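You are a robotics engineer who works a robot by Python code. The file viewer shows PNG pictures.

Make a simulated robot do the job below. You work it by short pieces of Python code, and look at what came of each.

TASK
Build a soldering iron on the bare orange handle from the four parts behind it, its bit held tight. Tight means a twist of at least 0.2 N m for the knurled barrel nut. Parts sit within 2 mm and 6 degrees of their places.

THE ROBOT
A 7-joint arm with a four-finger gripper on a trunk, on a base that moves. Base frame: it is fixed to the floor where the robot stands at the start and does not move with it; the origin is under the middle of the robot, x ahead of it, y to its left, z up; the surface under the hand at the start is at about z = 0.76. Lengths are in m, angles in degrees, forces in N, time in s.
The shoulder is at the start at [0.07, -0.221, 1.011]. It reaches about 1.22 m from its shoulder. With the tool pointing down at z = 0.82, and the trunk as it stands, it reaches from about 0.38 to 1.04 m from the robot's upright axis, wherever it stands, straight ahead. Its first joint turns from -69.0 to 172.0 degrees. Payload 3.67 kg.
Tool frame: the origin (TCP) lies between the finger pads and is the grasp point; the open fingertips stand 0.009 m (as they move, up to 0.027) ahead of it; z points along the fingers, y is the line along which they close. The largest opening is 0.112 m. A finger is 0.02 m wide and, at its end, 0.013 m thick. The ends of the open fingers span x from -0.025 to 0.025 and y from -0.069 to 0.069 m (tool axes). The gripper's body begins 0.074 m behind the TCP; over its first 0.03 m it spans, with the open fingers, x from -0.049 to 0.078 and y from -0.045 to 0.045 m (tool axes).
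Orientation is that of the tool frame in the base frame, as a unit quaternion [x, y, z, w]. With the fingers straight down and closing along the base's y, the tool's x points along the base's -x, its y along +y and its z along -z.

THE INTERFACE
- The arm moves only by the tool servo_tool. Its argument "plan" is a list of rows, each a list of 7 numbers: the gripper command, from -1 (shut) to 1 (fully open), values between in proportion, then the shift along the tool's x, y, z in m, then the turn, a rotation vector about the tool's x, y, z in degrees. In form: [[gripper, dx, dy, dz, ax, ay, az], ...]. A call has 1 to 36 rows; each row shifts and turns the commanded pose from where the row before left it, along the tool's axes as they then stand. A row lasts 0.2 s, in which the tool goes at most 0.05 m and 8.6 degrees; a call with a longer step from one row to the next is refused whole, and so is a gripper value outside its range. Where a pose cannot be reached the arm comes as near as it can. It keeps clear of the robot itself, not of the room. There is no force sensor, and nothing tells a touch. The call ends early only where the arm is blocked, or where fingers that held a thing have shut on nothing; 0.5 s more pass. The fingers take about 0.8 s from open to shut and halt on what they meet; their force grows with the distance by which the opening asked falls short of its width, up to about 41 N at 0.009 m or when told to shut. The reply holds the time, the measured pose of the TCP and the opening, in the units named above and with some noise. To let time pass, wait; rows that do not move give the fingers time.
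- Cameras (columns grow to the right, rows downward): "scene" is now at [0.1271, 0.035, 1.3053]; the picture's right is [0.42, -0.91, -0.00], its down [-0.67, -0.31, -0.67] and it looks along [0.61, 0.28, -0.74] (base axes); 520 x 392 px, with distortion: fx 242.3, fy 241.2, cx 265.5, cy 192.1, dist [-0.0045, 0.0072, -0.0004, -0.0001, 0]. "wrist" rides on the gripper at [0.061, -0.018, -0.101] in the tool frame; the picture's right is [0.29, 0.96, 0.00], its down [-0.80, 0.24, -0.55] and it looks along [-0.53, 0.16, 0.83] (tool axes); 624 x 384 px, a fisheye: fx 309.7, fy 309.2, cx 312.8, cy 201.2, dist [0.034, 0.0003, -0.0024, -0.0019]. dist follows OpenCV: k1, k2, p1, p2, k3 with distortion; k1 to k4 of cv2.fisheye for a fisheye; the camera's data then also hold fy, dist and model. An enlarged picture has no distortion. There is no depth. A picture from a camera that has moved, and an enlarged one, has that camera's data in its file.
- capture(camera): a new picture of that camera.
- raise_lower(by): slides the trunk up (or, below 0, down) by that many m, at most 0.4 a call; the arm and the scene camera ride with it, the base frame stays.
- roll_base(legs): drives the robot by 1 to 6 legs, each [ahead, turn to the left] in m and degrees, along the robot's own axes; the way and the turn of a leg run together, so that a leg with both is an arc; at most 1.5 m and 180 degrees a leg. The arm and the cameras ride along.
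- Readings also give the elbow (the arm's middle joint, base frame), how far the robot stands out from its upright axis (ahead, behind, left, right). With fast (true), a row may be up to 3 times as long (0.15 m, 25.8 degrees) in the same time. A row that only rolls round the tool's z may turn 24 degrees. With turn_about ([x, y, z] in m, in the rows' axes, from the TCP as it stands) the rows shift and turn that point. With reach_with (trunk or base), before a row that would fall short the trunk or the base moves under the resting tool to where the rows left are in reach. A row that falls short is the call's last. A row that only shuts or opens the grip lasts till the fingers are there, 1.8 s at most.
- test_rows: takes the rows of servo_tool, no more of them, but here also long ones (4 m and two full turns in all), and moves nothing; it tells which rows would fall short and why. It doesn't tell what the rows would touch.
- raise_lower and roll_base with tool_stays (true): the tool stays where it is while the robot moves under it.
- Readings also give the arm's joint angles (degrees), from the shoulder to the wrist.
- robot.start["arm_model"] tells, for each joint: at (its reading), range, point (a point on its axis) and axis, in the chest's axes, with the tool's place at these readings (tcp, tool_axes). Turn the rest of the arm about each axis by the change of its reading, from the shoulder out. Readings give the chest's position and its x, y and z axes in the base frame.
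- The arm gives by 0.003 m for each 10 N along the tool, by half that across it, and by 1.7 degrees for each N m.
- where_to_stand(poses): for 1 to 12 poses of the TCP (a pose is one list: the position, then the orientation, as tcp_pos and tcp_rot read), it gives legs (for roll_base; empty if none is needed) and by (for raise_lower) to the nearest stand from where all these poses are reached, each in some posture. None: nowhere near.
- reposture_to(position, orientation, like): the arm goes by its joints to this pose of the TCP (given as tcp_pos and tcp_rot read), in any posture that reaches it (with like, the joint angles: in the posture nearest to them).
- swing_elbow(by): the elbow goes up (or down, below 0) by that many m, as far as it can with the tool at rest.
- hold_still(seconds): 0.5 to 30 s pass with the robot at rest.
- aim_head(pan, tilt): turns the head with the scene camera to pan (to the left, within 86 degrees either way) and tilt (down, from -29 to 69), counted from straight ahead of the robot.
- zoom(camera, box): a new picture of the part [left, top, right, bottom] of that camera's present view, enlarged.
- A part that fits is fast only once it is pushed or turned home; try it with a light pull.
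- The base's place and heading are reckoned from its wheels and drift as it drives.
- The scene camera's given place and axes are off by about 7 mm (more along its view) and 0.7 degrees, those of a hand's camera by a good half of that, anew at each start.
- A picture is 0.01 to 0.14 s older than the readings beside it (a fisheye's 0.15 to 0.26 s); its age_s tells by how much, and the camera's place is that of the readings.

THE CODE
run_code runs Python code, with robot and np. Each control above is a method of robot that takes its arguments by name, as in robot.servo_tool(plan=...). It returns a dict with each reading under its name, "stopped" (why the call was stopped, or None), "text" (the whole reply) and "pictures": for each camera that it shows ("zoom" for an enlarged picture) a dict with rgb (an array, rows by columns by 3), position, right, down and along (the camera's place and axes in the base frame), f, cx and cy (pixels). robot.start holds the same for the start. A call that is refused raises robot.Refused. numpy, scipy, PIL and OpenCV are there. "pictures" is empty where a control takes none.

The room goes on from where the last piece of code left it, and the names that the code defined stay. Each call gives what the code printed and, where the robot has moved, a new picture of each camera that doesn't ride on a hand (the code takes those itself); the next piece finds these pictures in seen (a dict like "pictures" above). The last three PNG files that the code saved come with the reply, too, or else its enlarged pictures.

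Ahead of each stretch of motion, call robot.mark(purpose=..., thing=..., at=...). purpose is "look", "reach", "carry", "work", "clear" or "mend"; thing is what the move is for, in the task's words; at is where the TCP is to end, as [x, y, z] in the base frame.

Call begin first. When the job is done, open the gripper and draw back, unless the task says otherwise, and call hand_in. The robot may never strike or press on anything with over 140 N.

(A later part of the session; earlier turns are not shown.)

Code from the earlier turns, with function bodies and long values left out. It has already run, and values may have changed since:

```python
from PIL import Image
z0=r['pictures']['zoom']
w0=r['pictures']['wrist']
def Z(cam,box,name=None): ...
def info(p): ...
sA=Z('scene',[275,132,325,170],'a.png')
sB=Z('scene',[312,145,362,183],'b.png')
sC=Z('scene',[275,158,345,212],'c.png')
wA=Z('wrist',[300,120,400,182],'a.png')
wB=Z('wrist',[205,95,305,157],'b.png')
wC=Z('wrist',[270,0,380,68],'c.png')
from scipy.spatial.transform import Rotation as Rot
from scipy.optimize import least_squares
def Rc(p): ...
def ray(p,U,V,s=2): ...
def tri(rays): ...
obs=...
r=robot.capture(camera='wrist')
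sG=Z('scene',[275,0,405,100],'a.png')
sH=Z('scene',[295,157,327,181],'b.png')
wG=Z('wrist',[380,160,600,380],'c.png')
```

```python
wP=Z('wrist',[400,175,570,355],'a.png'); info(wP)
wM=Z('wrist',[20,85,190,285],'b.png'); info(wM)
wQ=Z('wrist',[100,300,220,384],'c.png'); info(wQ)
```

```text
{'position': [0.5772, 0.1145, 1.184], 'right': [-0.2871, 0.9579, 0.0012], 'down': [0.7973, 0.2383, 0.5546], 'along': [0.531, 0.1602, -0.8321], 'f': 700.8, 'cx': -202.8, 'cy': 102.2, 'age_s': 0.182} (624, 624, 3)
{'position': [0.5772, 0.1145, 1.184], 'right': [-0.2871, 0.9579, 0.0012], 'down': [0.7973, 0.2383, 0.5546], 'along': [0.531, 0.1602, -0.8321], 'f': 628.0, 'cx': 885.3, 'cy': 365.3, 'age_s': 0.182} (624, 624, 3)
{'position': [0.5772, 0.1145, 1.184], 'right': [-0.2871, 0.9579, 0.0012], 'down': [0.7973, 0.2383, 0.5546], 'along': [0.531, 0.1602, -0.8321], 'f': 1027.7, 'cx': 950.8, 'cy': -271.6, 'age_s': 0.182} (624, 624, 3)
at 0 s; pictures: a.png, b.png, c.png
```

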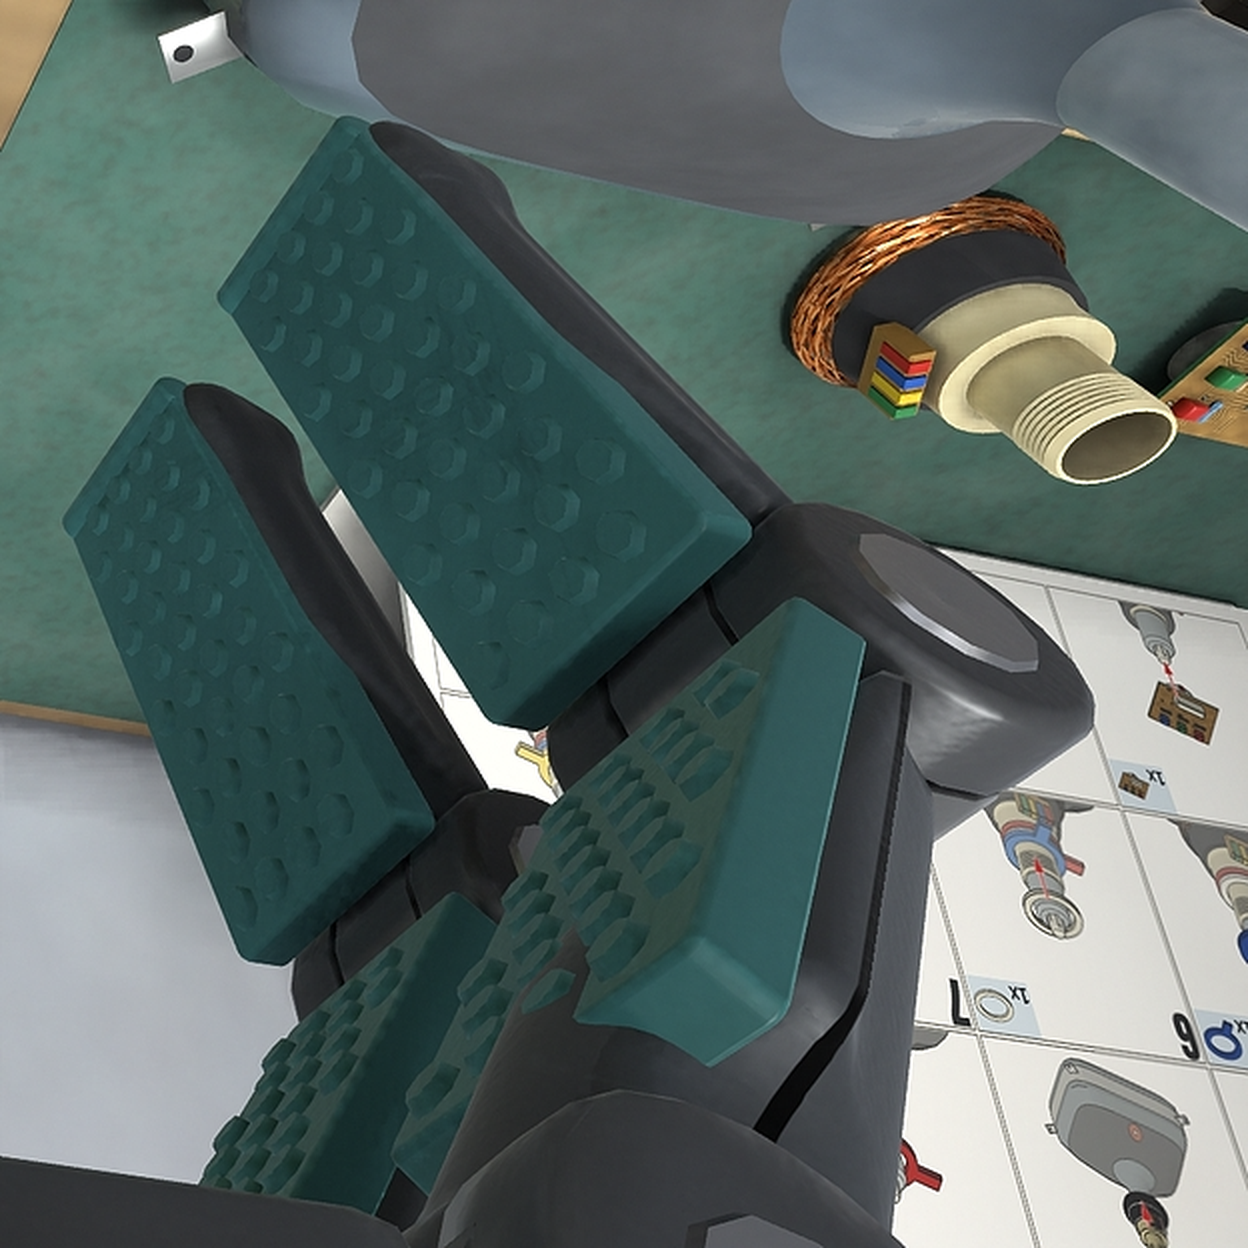

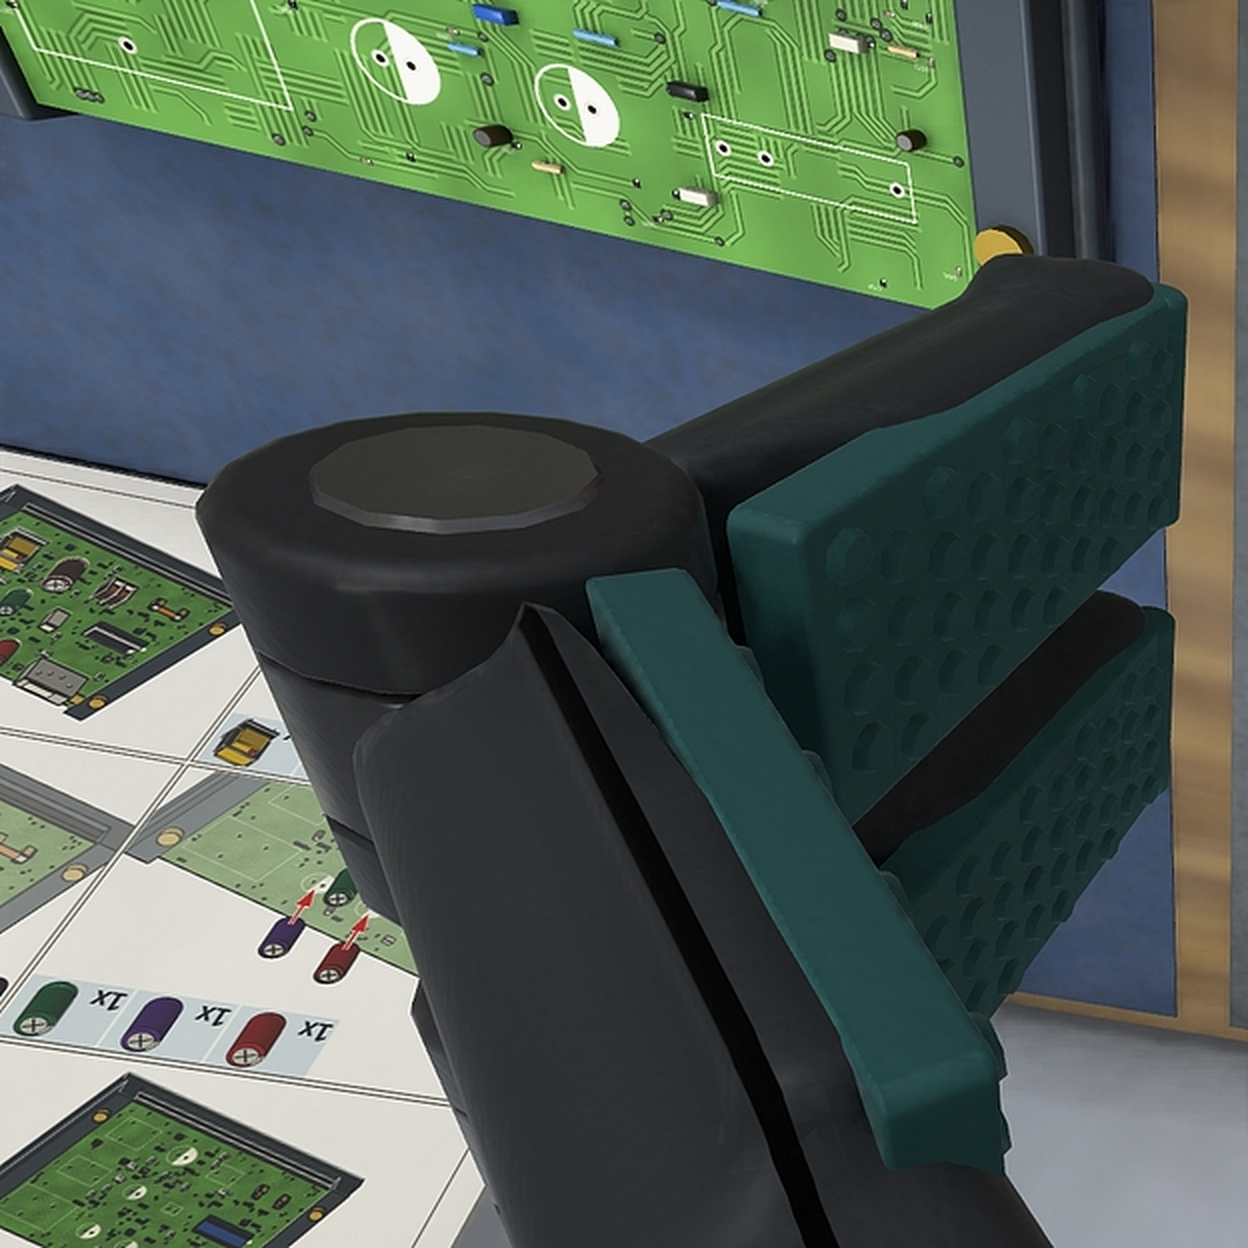

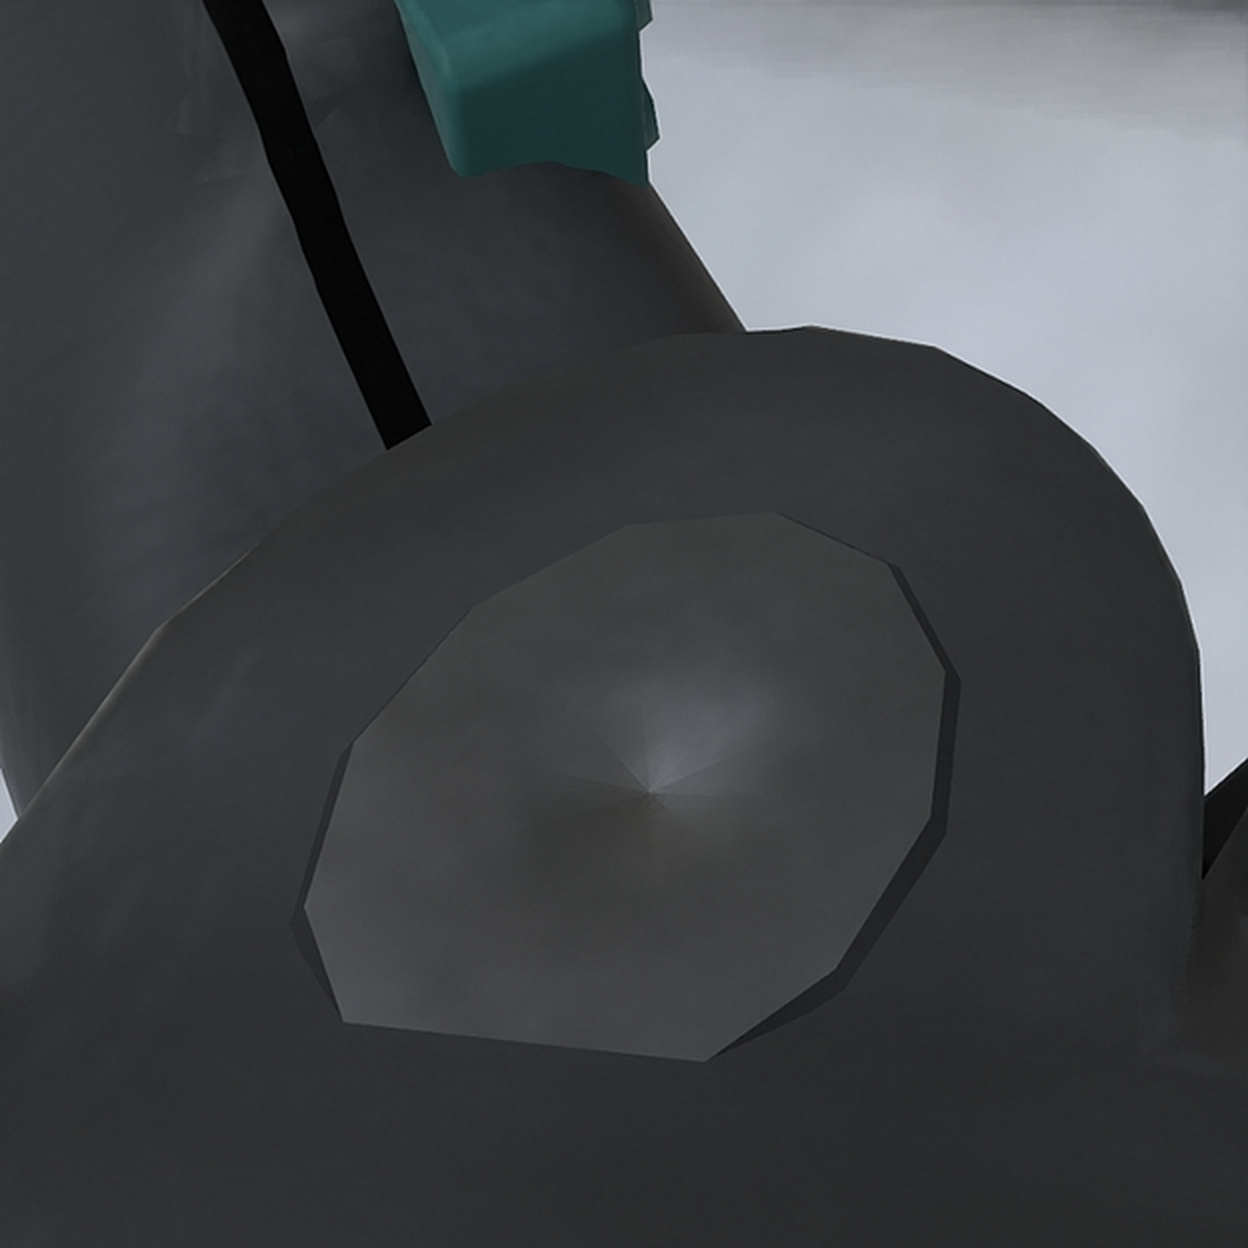

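```python
def T(R,p):
    M=np.eye(4); M[:3,:3]=R; M[:3,3]=p; return M
def orth(R):
    u,s,vt=np.linalg.svd(R); return u@vt
def camT(p): return T(orth(Rc(p)),p['position'])
def dT(v): return T(Rot.from_rotvec(v[3:6]).as_matrix(),v[:3])
def tcpT(r): return T(Rot.from_quat(r['tcp_rot']).as_matrix(),r['tcp_pos'])
def nrm(p,U,V,s=2):
    u=(U+0.5)/s-0.5; v=(V+0.5)/s-0.5
    d=np.array([(u-p['cx'])/p['f'],(v-p['cy'])/p['f'],1]); return d/np.linalg.norm(d)
T0=tcpT(robot.start)
Xw=np.linalg.inv(T0)@camT(w0); print(Xw)
# gripper only fit of wrist cam in tool frame
gob=[(wP,345,167,(1,1,1,0)),(wP,262,287,(1,-1,1,0)),(wP,617,533,(1,1,1,1)),(wP,487,665,(1,-1,1,1)),
     (wP,162,424,(-1,-1,1,0)),(wP,96,520,(-1,1,1,0)),(wP,335,817,(-1,-1,1,1)),(wP,240,910,(-1,1,1,1)),
     (wM,1172,345,(1,1,-1,0)),(wM,1165,495,(1,-1,-1,0)),(wM,855,556,(1,1,-1,1)),(wM,877,750,(1,-1,-1,1))]
caps=[(wP,950,597,'m',1),(wM,455,470,'m',-1),(wQ,651,793,'b',-1),(wG,648,1055,'b',1)]
def gpts(g):
    xc,dx,yb,z1,z2,yb2=g[:6]
    P=[np.array([s*(xc+o*dx),sy*(yb2 if b else yb),z2 if b else z1]) for _,_,_,(s,o,sy,b) in gob]
    P+=[np.array([g[6],sy*g[7],g[8]]) if k=='m' else np.array([g[9],sy*g[10],g[11]]) for _,_,_,k,sy in caps]
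    return P
def angres(C,X,d):
    q=C[:3,:3].T@(X-C[:3,3]); q/=np.linalg.norm(q); return (q-d)
def gres(X,g):
    out=[]
    for i,(o,P) in enumerate(zip(gob+caps,gpts(g))):
        out+=list(angres(X,P,nrm(*o[:3]))/(0.002 if i<len(gob)+3 else 0.005))
    out+=[(g[0]-0.015)/0.0003,(g[2]-0.056)/0.0007,(g[3]-0.006)/0.001,(g[5]-g[2])/0.0005]
    return out
g0=np.array([0.015,0.007,0.056,0.006,-0.025,0.056,0.026,0.065,-0.036,0.027,0.027,-0.078])
def f(x): return np.array(gres(Xw@dT(x[:6]),x[6:])+list(x[:3]/0.003)+list(x[3:6]/0.006))
s=least_squares(f,np.r_[np.zeros(6),g0],x_scale=0.001)
print(s.cost,s.x[:3],np.degrees(s.x[3:6]),s.x[6:]); print(Xw@dT(s.x[:6])); print(np.round(s.fun,1))
print(np.sqrt(np.diag(np.linalg.inv(s.jac.T@s.jac))))
```

```text
[[ 0.2871 -0.7973 -0.531   0.0614]
 [ 0.9579  0.2383  0.1602 -0.0208]
 [-0.0012 -0.5546  0.8321 -0.1023]
 [ 0.      0.      0.      1.    ]]
41.15528284755855 [ 0.0032 -0.0057  0.0066] [ 0.1074 -0.8756 -0.3151] [ 0.015   0.0064  0.0568  0.005  -0.0344  0.0568  0.0258  0.0697 -0.0406  0.0284  0.0261 -0.0803]
[[ 0.2834 -0.7967 -0.5338  0.0633]
 [ 0.9589  0.2438  0.1451 -0.0181]
 [ 0.0146 -0.553   0.833  -0.0936]
 [ 0.      0.      0.      1.    ]]
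[-1.3  0.7  0.7 -1.5  0.5  0.7  2.  -2.4 -0.9  0.8 -1.2 -0.1 -1.   1.3  0.2 -0.7  0.3  0.2  1.  -1.3  0.   0.4 -0.3 -0.  -1.2 -0.7 -0.8 -0.4 -2.  -0.6  0.2
  2.3  0.5  0.6  1.8  0.4 -0.5  1.9 -0.1  0.4 -1.5  0.1  0.1 -0.8  0.6 -0.4  3.1 -2.2 -0.1  1.1 -1.  -0.1  1.1 -1.9  2.2  0.3 -2.5 -0.9]
[0.0005 0.0007 0.0014 0.0038 0.0037 0.0012 0.0002 0.0001 0.0006 0.001  0.001  0.0006 0.0006 0.0011 0.0012 0.0008 0.0006 0.0013]
at 0 s; pictures: none, as the robot has not moved
```

```python
# observation store: name -> list of (pic,U,V); pic carries 'cam','view'
views={0:T0}
for p in (sA,sB,sC,sG,sH,z0): p['cam']='scene'; p['view']=0
for p in (wA,wB,wC,wG,wP,wM,wQ): p['cam']='wrist'; p['view']=0
S0=camT(sA)
scaps=[(sG,338,316,'b',1),(sG,588,347,'b',-1),(sG,153,467,'m',1),(sG,731,558,'m',-1)]
flat=[['scr_nl','c_nl','c_fl','scr_nr','scr_fr','c_fr','scr_fl','c_nr'],['b_fl','b_fr','b_nl','b_nr']]
vert=[('barrel_top','barrel_base'),('bit_tip','bit_sh'),('h_top','h_flange'),('c_nl','c_nl_b')]
PT={k:tri([ray(*o) for o in v])[0] for k,v in obs.items()}
sol={}
def BA(verbose=True,pn=0.0003,rn=0.0008):
    names=[k for k in obs if len(obs[k])>=2]; vs=sorted(views)
    for k in names:
        if k not in PT: PT[k]=tri([ray(*o) for o in obs[k]])[0]
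    def un(x):
        X=Xw@dT(x[:6]); S=dT(x[6:12]); g=x[12:24]
        V={v:views[v]@dT(x[24+6*i:30+6*i]) for i,v in enumerate(vs)}
        n=24+6*len(vs); P={k:x[n+3*i:n+3*i+3] for i,k in enumerate(names)}
        return X,S,g,V,P
    def f(x,lab=False):
        X,S,g,V,P=un(x); out=[]; L=[]
        C={v:V[v]@X for v in vs}
        for k in names:
            for o in obs[k]:
                p=o[0]; c=C[p['view']] if p['cam']=='wrist' else camT(p)@S
                e=angres(c,P[k],nrm(*o))/0.0006; out+=list(e); L.append((k,p['cam'],p['view'],round(np.linalg.norm(e),1)))
        out+=list(0.6*np.array(gres(X,g)))
        for p,U,Vv,k,sy in scaps:
            q=np.array([g[6],sy*g[7],g[8],1]) if k=='m' else np.array([g[9],sy*g[10],g[11],1])
            e=angres(camT(p)@S,(V[p['view']]@q)[:3],nrm(p,U,Vv))/0.001; out+=list(e); L.append(('cap',k,sy,round(np.linalg.norm(e),1)))
        for F in flat:
            F=[k for k in F if k in P]; m=np.mean([P[k][2] for k in F]); out+=[(P[k][2]-m)/0.0002 for k in F]
        for a,b in vert:
            if a in P and b in P: out+=list((P[a]-P[b])[:2]/0.0002)
        out+=list(x[:3]/0.003)+list(x[3:6]/0.006)+list(x[6:9]/np.array([.005,.005,.008]))+list(x[9:12]/0.01)
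        for i,v in enumerate(vs):
            m=3 if v==0 else 1
            out+=list(x[24+6*i:27+6*i]/pn/m)+list(x[27+6*i:30+6*i]/rn/m)
        return L if lab else np.array(out)
    x0=np.r_[sol.get('x',np.r_[np.zeros(12),g0])[:24],np.zeros(6*len(vs)),np.concatenate([PT[k] for k in names])]
    s=least_squares(f,x0,x_scale=0.001,method='lm')
    X,S,g,V,P=un(s.x); PT.update(P); sol.update(x=s.x,X=X,S=S,g=g,V=V)
    if verbose:
        sd=np.sqrt(np.diag(np.linalg.inv(s.jac.T@s.jac))); n=24+6*len(vs)
        print('cost',s.cost,'wrist',s.x[:3],np.degrees(s.x[3:6]),sd[:3],'\nscene',s.x[6:9],np.degrees(s.x[9:12]),'\ng',g,'cam',X[:3,3])
        for i,v in enumerate(vs): print('view',v,s.x[24+6*i:27+6*i],np.degrees(s.x[27+6*i:30+6*i]))
        for i,k in enumerate(names): print(k,P[k],sd[n+3*i:n+3*i+3])
        print([l for l in f(s.x,True) if l[-1]>2])
BA()
```

```text
cost 26.754202447812 wrist [ 0.0016 -0.0057  0.0042] [-0.1676 -0.2094 -0.3105] [0.0004 0.0009 0.0016] 
scene [ 0.0012 -0.0005  0.0024] [-0.306  -0.9029  0.0333] 
g [ 0.0153  0.0065  0.0576  0.0039 -0.0359  0.0577  0.0266  0.0702 -0.0428  0.0265  0.0282 -0.0812] cam [ 0.0642 -0.0199 -0.0956]
view 0 [ 0.  0. -0.] [-0.0631 -0.057   0.04  ]
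barrel_top [0.7292 0.2296 0.8444] [0.0023 0.0018 0.0041]
barrel_base [0.7292 0.2296 0.7737] [0.0023 0.0019 0.0049]
heater_tip [0.7324 0.1688 0.838 ] [0.0023 0.0014 0.0042]
heater_collar [0.733  0.169  0.7752] [0.0024 0.0015 0.0049]
scr_nl [0.7007 0.2555 0.7728] [0.0021 0.0021 0.0048]
c_nl [0.6921 0.2633 0.7728] [0.0021 0.0022 0.0048]
c_fl [0.7631 0.2669 0.7728] [0.0027 0.0023 0.0048]
c_nl_b [0.6921 0.2633 0.7568] [0.0021 0.0022 0.005 ]
nut_top [0.7321 0.1174 0.7906] [0.0024 0.0013 0.0048]
bit_tip [0.7389 0.0472 0.8395] [0.0024 0.0015 0.0042]
bit_sh [0.7389 0.0472 0.8093] [0.0024 0.0015 0.0045]
scr_nr [0.7131 0.0183 0.7728] [0.0023 0.0018 0.0048]
scr_fr [0.7678 0.021  0.7729] [0.0028 0.0018 0.0048]
c_fr [0.7763 0.0134 0.7728] [0.0029 0.0019 0.0048]
h_top [0.5919 0.1314 0.8925] [0.0014 0.001  0.0034]
h_flange [0.5917 0.1313 0.8754] [0.0014 0.0011 0.0036]
b_fl [0.6168 0.1691 0.7686] [0.0017 0.0014 0.0047]
b_fr [0.6205 0.096  0.7686] [0.0017 0.0013 0.0047]
b_nl [0.5641 0.1663 0.7686] [0.0017 0.0013 0.0047]
b_nr [0.5678 0.0933 0.7686] [0.0017 0.0013 0.0047]
[]
at 0 s; pictures: none, as the robot has not moved
```

```python
from scipy.spatial.transform import Slerp
def ori(phi,th):
    ph=np.radians(phi); t=np.radians(th); h=np.array([np.cos(ph),np.sin(ph),0]); up=np.array([0,0,1.])
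    x=h*np.cos(t)-up*np.sin(t); z=-h*np.sin(t)-up*np.cos(t); return np.array([x,np.cross(z,x),z]).T
def pose(R,P,G=(0,0,0)): return T(R,np.array(P,float)-R@np.array(G,float))
def gcmd(w): return float(np.clip(-1+2*w/0.112,-1,1))
st={'cmd':T0.copy(),'g':1.0}
def rows_from(poses,grips,start=None):
    cur=st['cmd'] if start is None else start; rows=[]
    for P,g in zip(poses,grips):
        D=np.linalg.inv(cur)@P
        rows.append([float(g)]+D[:3,3].tolist()+np.degrees(Rot.from_matrix(D[:3,:3]).as_rotvec()).tolist()); cur=P
    return rows
def path(goal,via=(),g=None,v=0.04,w=7.5,start=None,rspan=(0,1),gspan=(0,0.8),rad=0.03,nmin=2):
    A=st['cmd'] if start is None else start
    pts=[A[:3,3]]+[np.array(q,float) for q in via]+[goal[:3,3]]
    D=[pts[0]]
    for i in range(1,len(pts)-1):
        a,b,c=pts[i-1:i+2]; la,lc=np.linalg.norm(a-b),np.linalg.norm(c-b)
        p0=b+(a-b)/la*min(rad,la/2); p2=b+(c-b)/lc*min(rad,lc/2)
        D+=[(1-t)**2*p0+2*t*(1-t)*b+t*t*p2 for t in np.linspace(0,1,12)]
    D.append(pts[-1]); D=np.array(D); s=np.r_[0,np.cumsum(np.linalg.norm(np.diff(D,axis=0),axis=1))]
    ang=np.degrees(Rot.from_matrix(A[:3,:3].T@goal[:3,:3]).magnitude())
    n=max(nmin,int(np.ceil(1.25*max(s[-1]/v,ang/w/(rspan[1]-rspan[0])))))
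    tt=np.linspace(0,1,401); vel=np.clip(np.minimum(tt,1-tt)/0.2,0,1); cs=np.r_[0,np.cumsum((vel[1:]+vel[:-1])/2)]; cs/=cs[-1]
    u=np.interp(np.arange(1,n+1)/n,tt,cs)
    sl=Slerp([0,1],Rot.from_matrix([A[:3,:3],goal[:3,:3]]))
    g1=st['g'] if g is None else g
    fr=lambda x,sp: float(np.clip((x-sp[0])/(sp[1]-sp[0]),0,1))
    poses=[T(sl(fr(x,rspan)).as_matrix(),[np.interp(x*s[-1],s,D[:,j]) for j in range(3)]) for x in u]
    return poses,[st['g']+(g1-st['g'])*fr(x,gspan) for x in u]
log=[]
def run(poses,grips,**kw):
    r=robot.servo_tool(plan=rows_from(poses,grips),**kw)
    st['cmd']=poses[-1].copy(); st['g']=grips[-1]; st['r']=r; M=tcpT(r); st['meas']=M; log.append((st['cmd'].copy(),r))
    print('stopped',r['stopped'],'| t',r['clock'],'tcp',r['tcp_pos'],'err mm',np.round(1000*(M[:3,3]-st['cmd'][:3,3]),2),'rot err',np.round(np.degrees(Rot.from_matrix(M[:3,:3]@st['cmd'][:3,:3].T).as_rotvec()),2),'open',r['opening'],'q',r['joint angles'])
    return r
G=np.array([0.015,0,0.015]); R1=ori(105,30)
tests=[pose(R1,[0.7324,0.1688,0.885],G),pose(R1,[0.7324,0.1688,0.826],G),pose(R1,[0.592,0.131,1.0],G),pose(R1,[0.592,0.131,0.93],G),pose(R1,[0.739,0.047,0.9],G),pose(R1,[0.739,0.047,0.80],G),pose(R1,[0.729,0.23,0.83],G),pose(R1,[0.592,0.131,1.08],G)]
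print(robot.test_rows(plan=rows_from(tests,[0]*8))['text'])
```

```text
every row is in reach
at 0 s; pictures: scene
```

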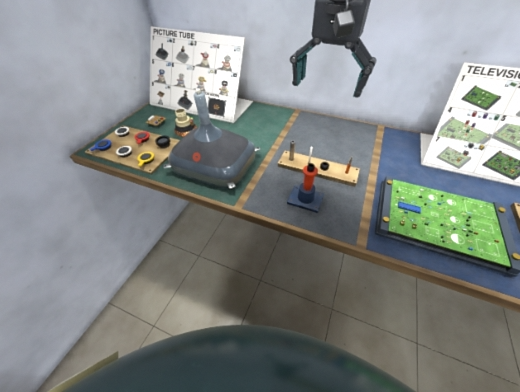

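```python
obs['scr_fl']=[(sA,237,417)]; obs['c_nr']=[(wB,81,191)]
goal=pose(R1,[0.7324,0.1688,0.878],G)
robot.mark(purpose='reach',thing='white heater',at=pose(R1,[0.7324,0.1688,0.826],G)[:3,3].tolist())
r=run(*path(goal,g=gcmd(0.034),rspan=(0,0.9)))
print(r['text']); print(r['pictures'].keys())
def newview(r=None):
    p=robot.capture(camera='wrist')['pictures']['wrist']
    v=max(views)+1; views[v]=camT(p)@np.linalg.inv(Xw); st['view']=v
    print('view',v,'cam in tool',(np.linalg.inv(st['meas'])@camT(p))[:3,3]); return p
w=newview(); print(np.linalg.inv(st['meas'])@camT(w))
Image.fromarray(w['rgb']).resize((1248,768),Image.LANCZOS).save('w.png')
```

```text
stopped None | t 3.5 tcp [0.7346, 0.1633, 0.8981] err mm [ 0.78 -0.2  -0.39] rot err [-0.03  0.09  0.12] open 0.0345 q [124.7, -8.0, 53.9, 81.1, 117.7, 87.1, -34.5]
clock: 3.5
tcp_pos: [0.7346, 0.1633, 0.8981]
tcp_rot: [0.587, 0.767, -0.158, 0.205]
opening: 0.0345
joint angles: [124.7, -8.0, 53.9, 81.1, 117.7, 87.1, -34.5]
elbow: [0.5026, -0.1175, 1.2872]
joints allow a turn about the tool's z of: [100.0, -140.0]
trunk travel left (down, up): [-0.459, 0.381]
robot x, y, heading: [-0.0006, -0.0001, -0.0]
stands out: [0.773, 0.28, 0.332, 0.3]
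chest position: [0.0005, 0.0005, 1.0122]
chest axes: [[1.0, 0.0001, -0.0001], [-0.0001, 1.0, 0.0001], [0.0001, -0.0001, 1.0]]
head pan, tilt: [24.7, 47.8]
dict_keys([])
view 1 cam in tool [ 0.0614 -0.0188 -0.102 ]
[[ 0.2888 -0.7979 -0.5291  0.0614]
 [ 0.9574  0.2403  0.1602 -0.0188]
 [-0.0007 -0.5528  0.8333 -0.102 ]
 [ 0.      0.      0.      1.    ]]
at 4 s; pictures: scene, w.png
```

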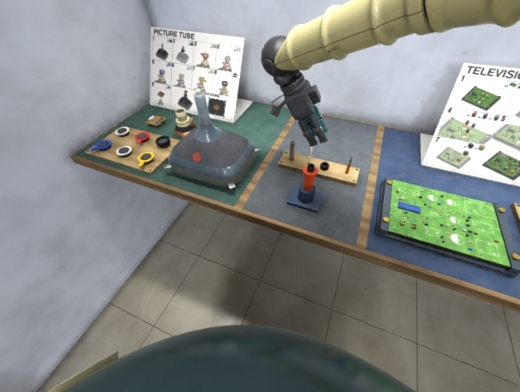

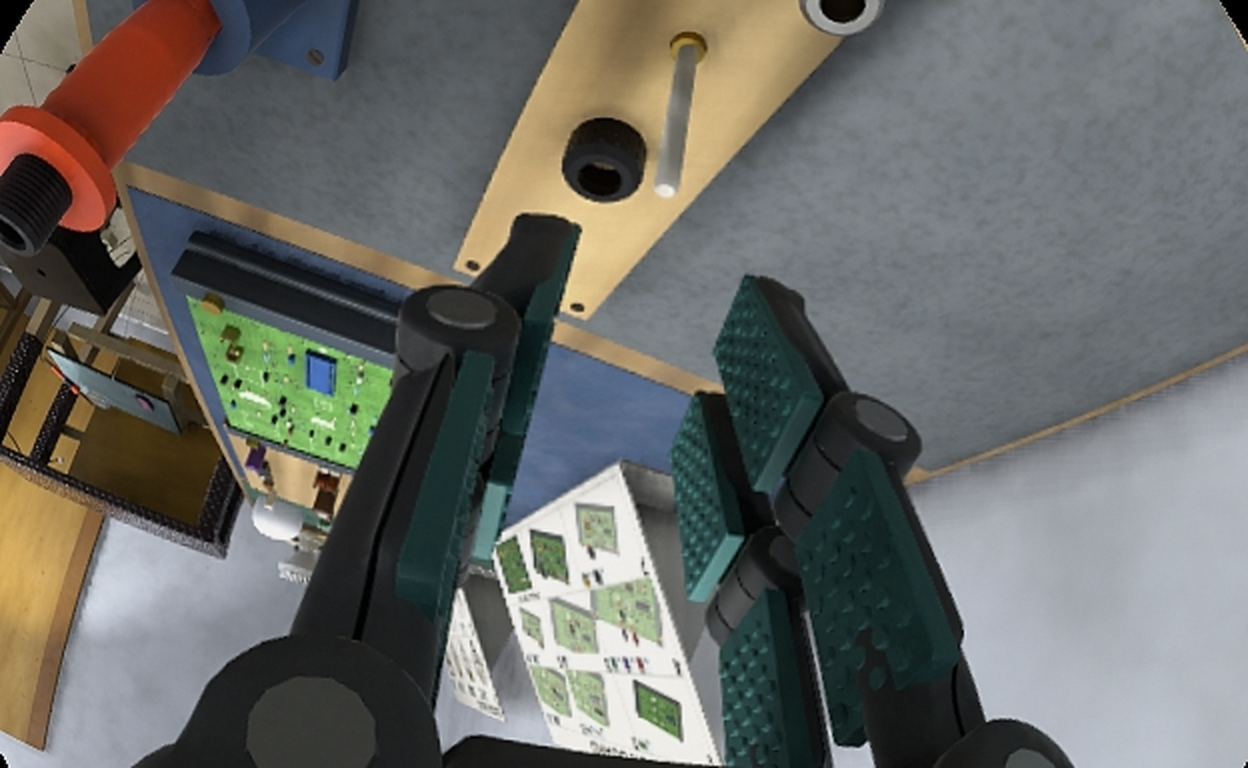

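```python
print(np.linalg.inv(st['cmd'])@camT(w)); info(seen['scene'])
def ZV(cam,box,name=None):
    p=Z(cam,box,name); p['cam']=cam; p['view']=st['view']; return p
w1A=ZV('wrist',[270,5,375,110],'a.png')
w1B=ZV('wrist',[220,100,310,175],'b.png')
w1C=ZV('wrist',[0,0,190,135],'c.png')
```

```text
[[ 0.2913 -0.7972 -0.5287  0.0612]
 [ 0.9566  0.2427  0.1612 -0.0182]
 [-0.0002 -0.5527  0.8333 -0.1015]
 [ 0.      0.      0.      1.    ]]
{'position': [0.127, 0.0352, 1.3062], 'right': [0.4179, -0.9085, -0.0001], 'down': [-0.6729, -0.3095, -0.6719], 'along': [0.6103, 0.2809, -0.7407], 'f': 242.3, 'cx': 265.5, 'cy': 192.1, 'fy': 241.2, 'dist': [-0.0045, 0.0072, -0.0004, -0.0001, 0.0], 'model': 'radial', 'age_s': 0.026} (392, 520, 3)
at 4 s; pictures: a.png, b.png, c.png
```

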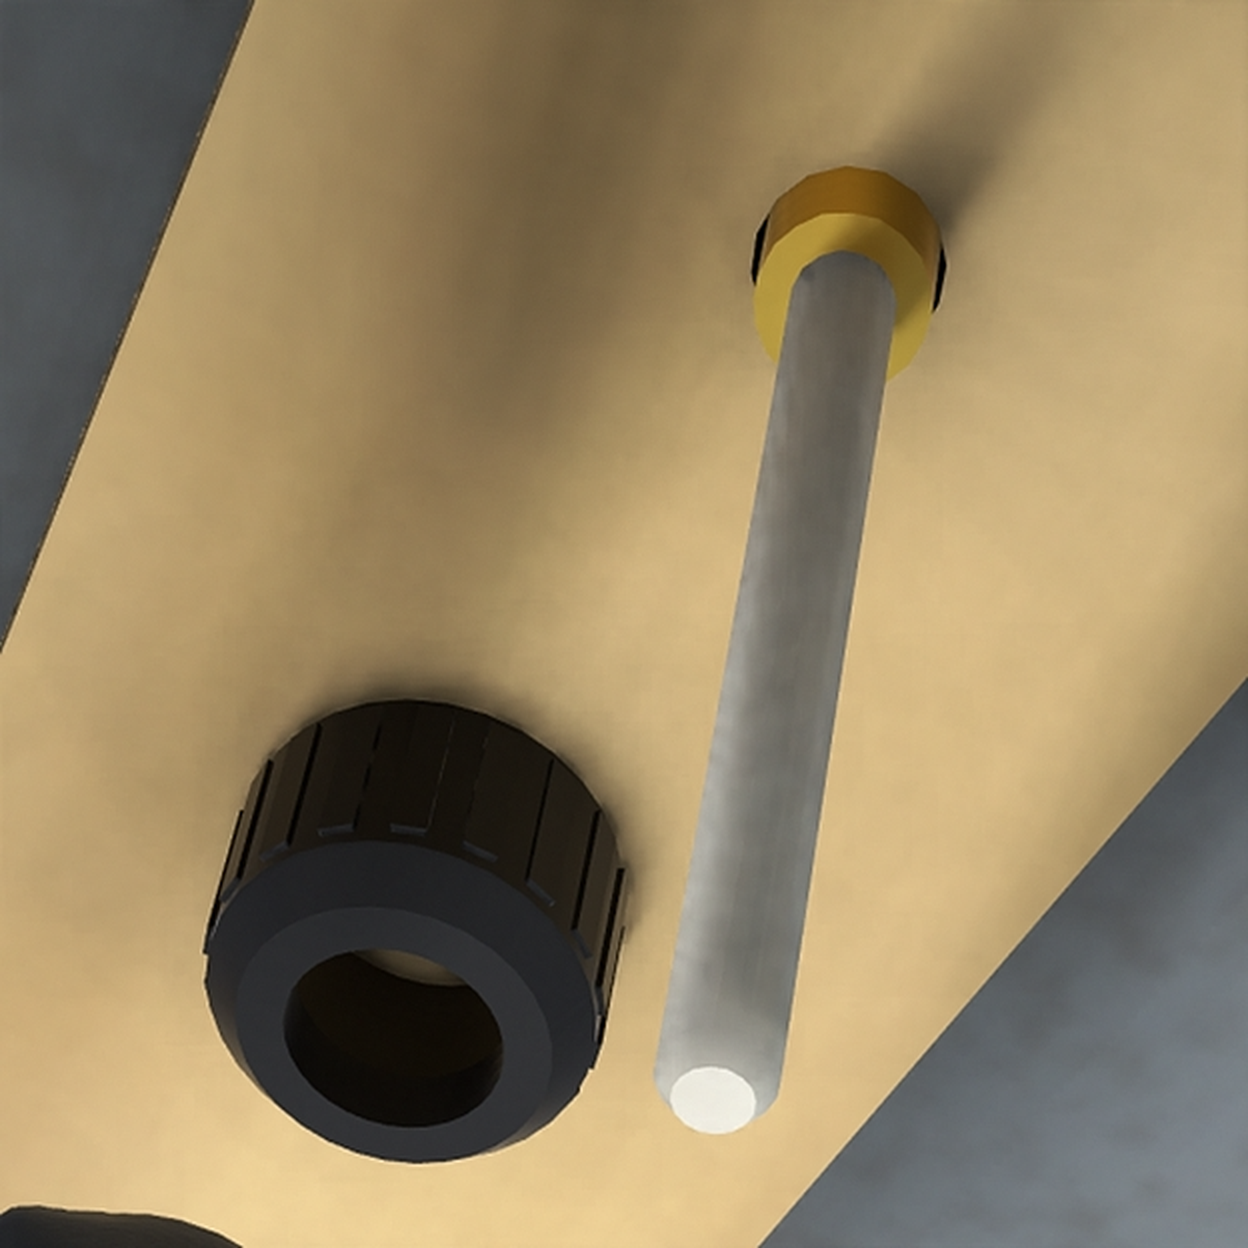

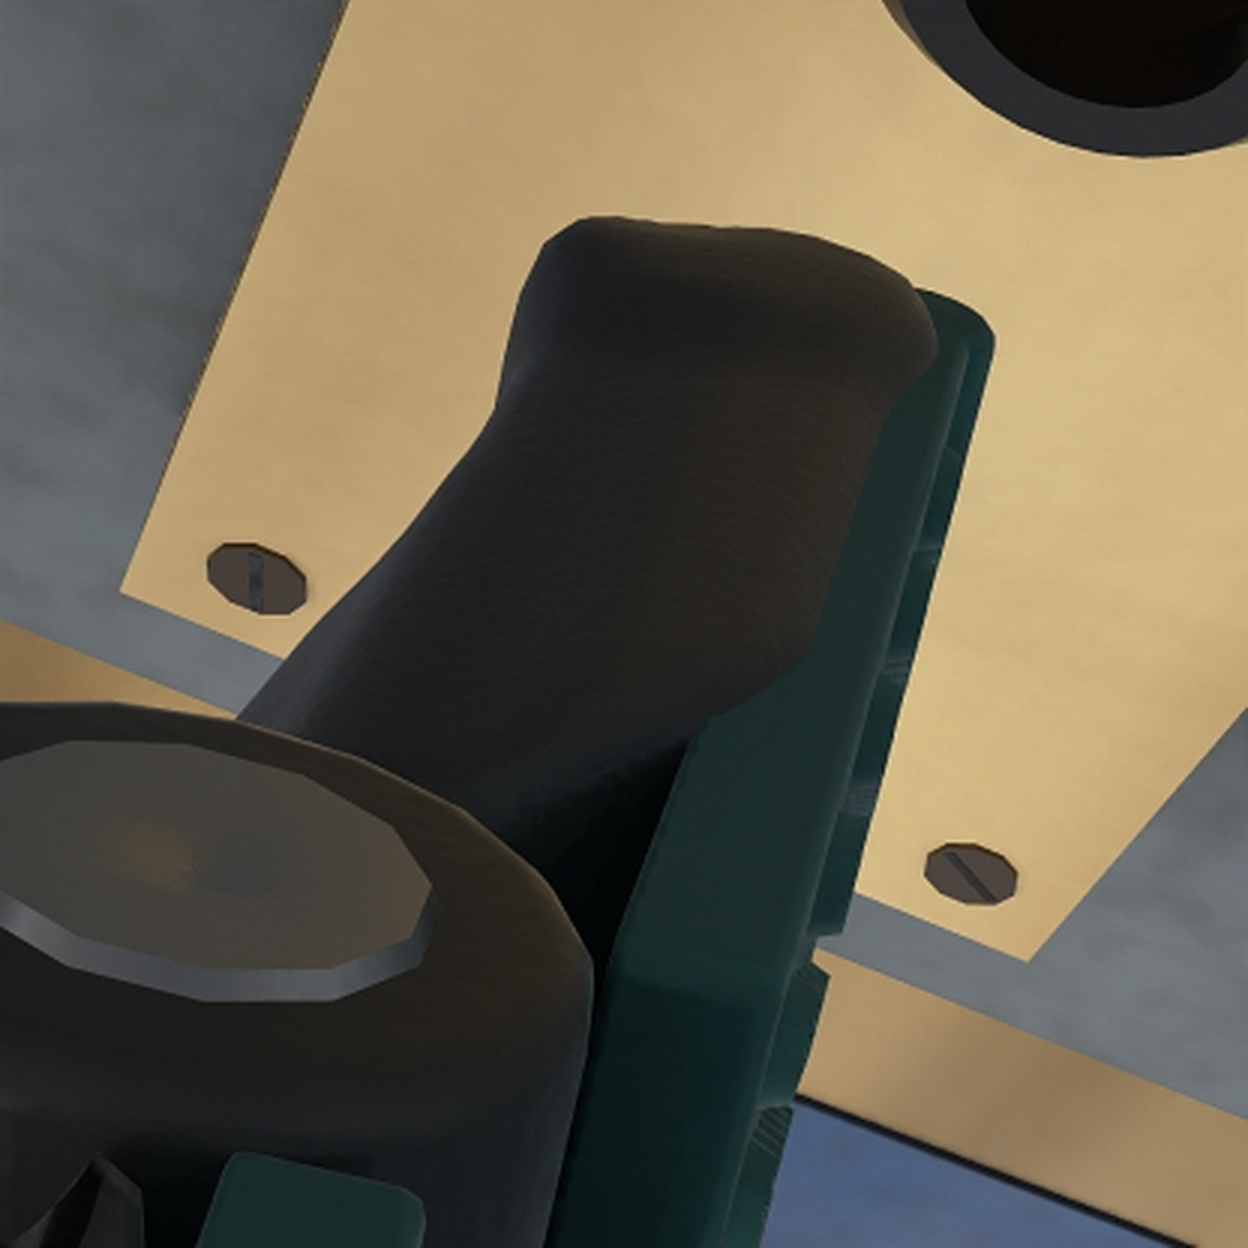

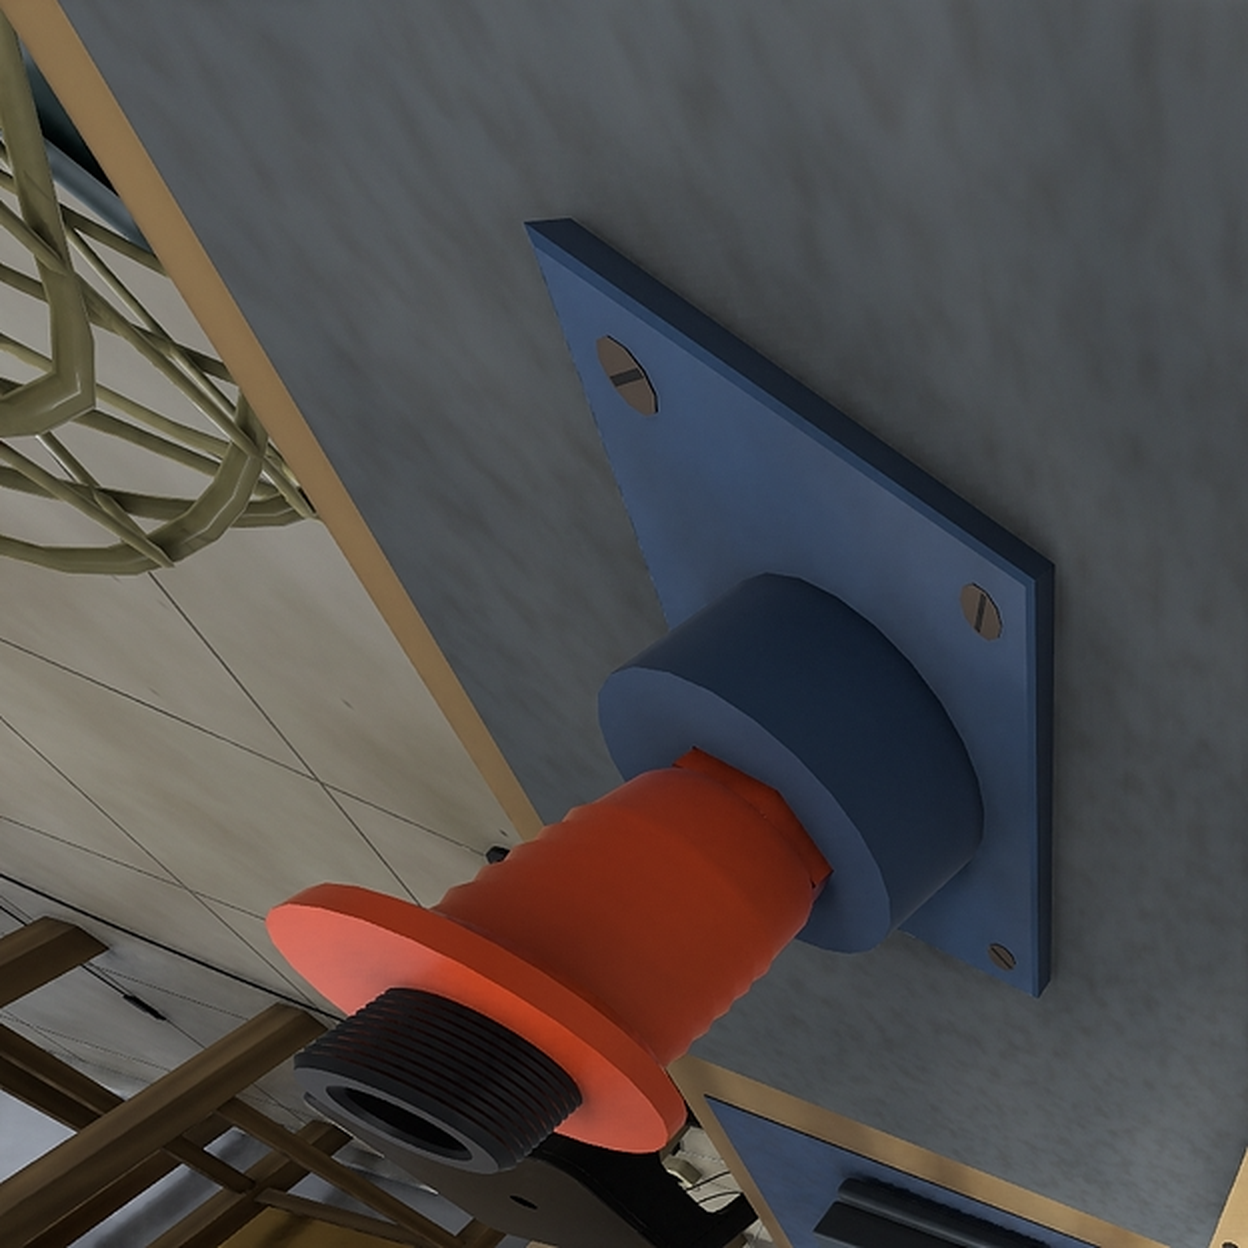

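```python
w1D=ZV('wrist',[190,90,470,310],'a.png')
w1E=ZV('wrist',[390,0,450,40],'b.png')
s1A=ZV('scene',[270,90,360,165],'c.png')
```

```text
at 4 s; pictures: a.png, b.png, c.png
```

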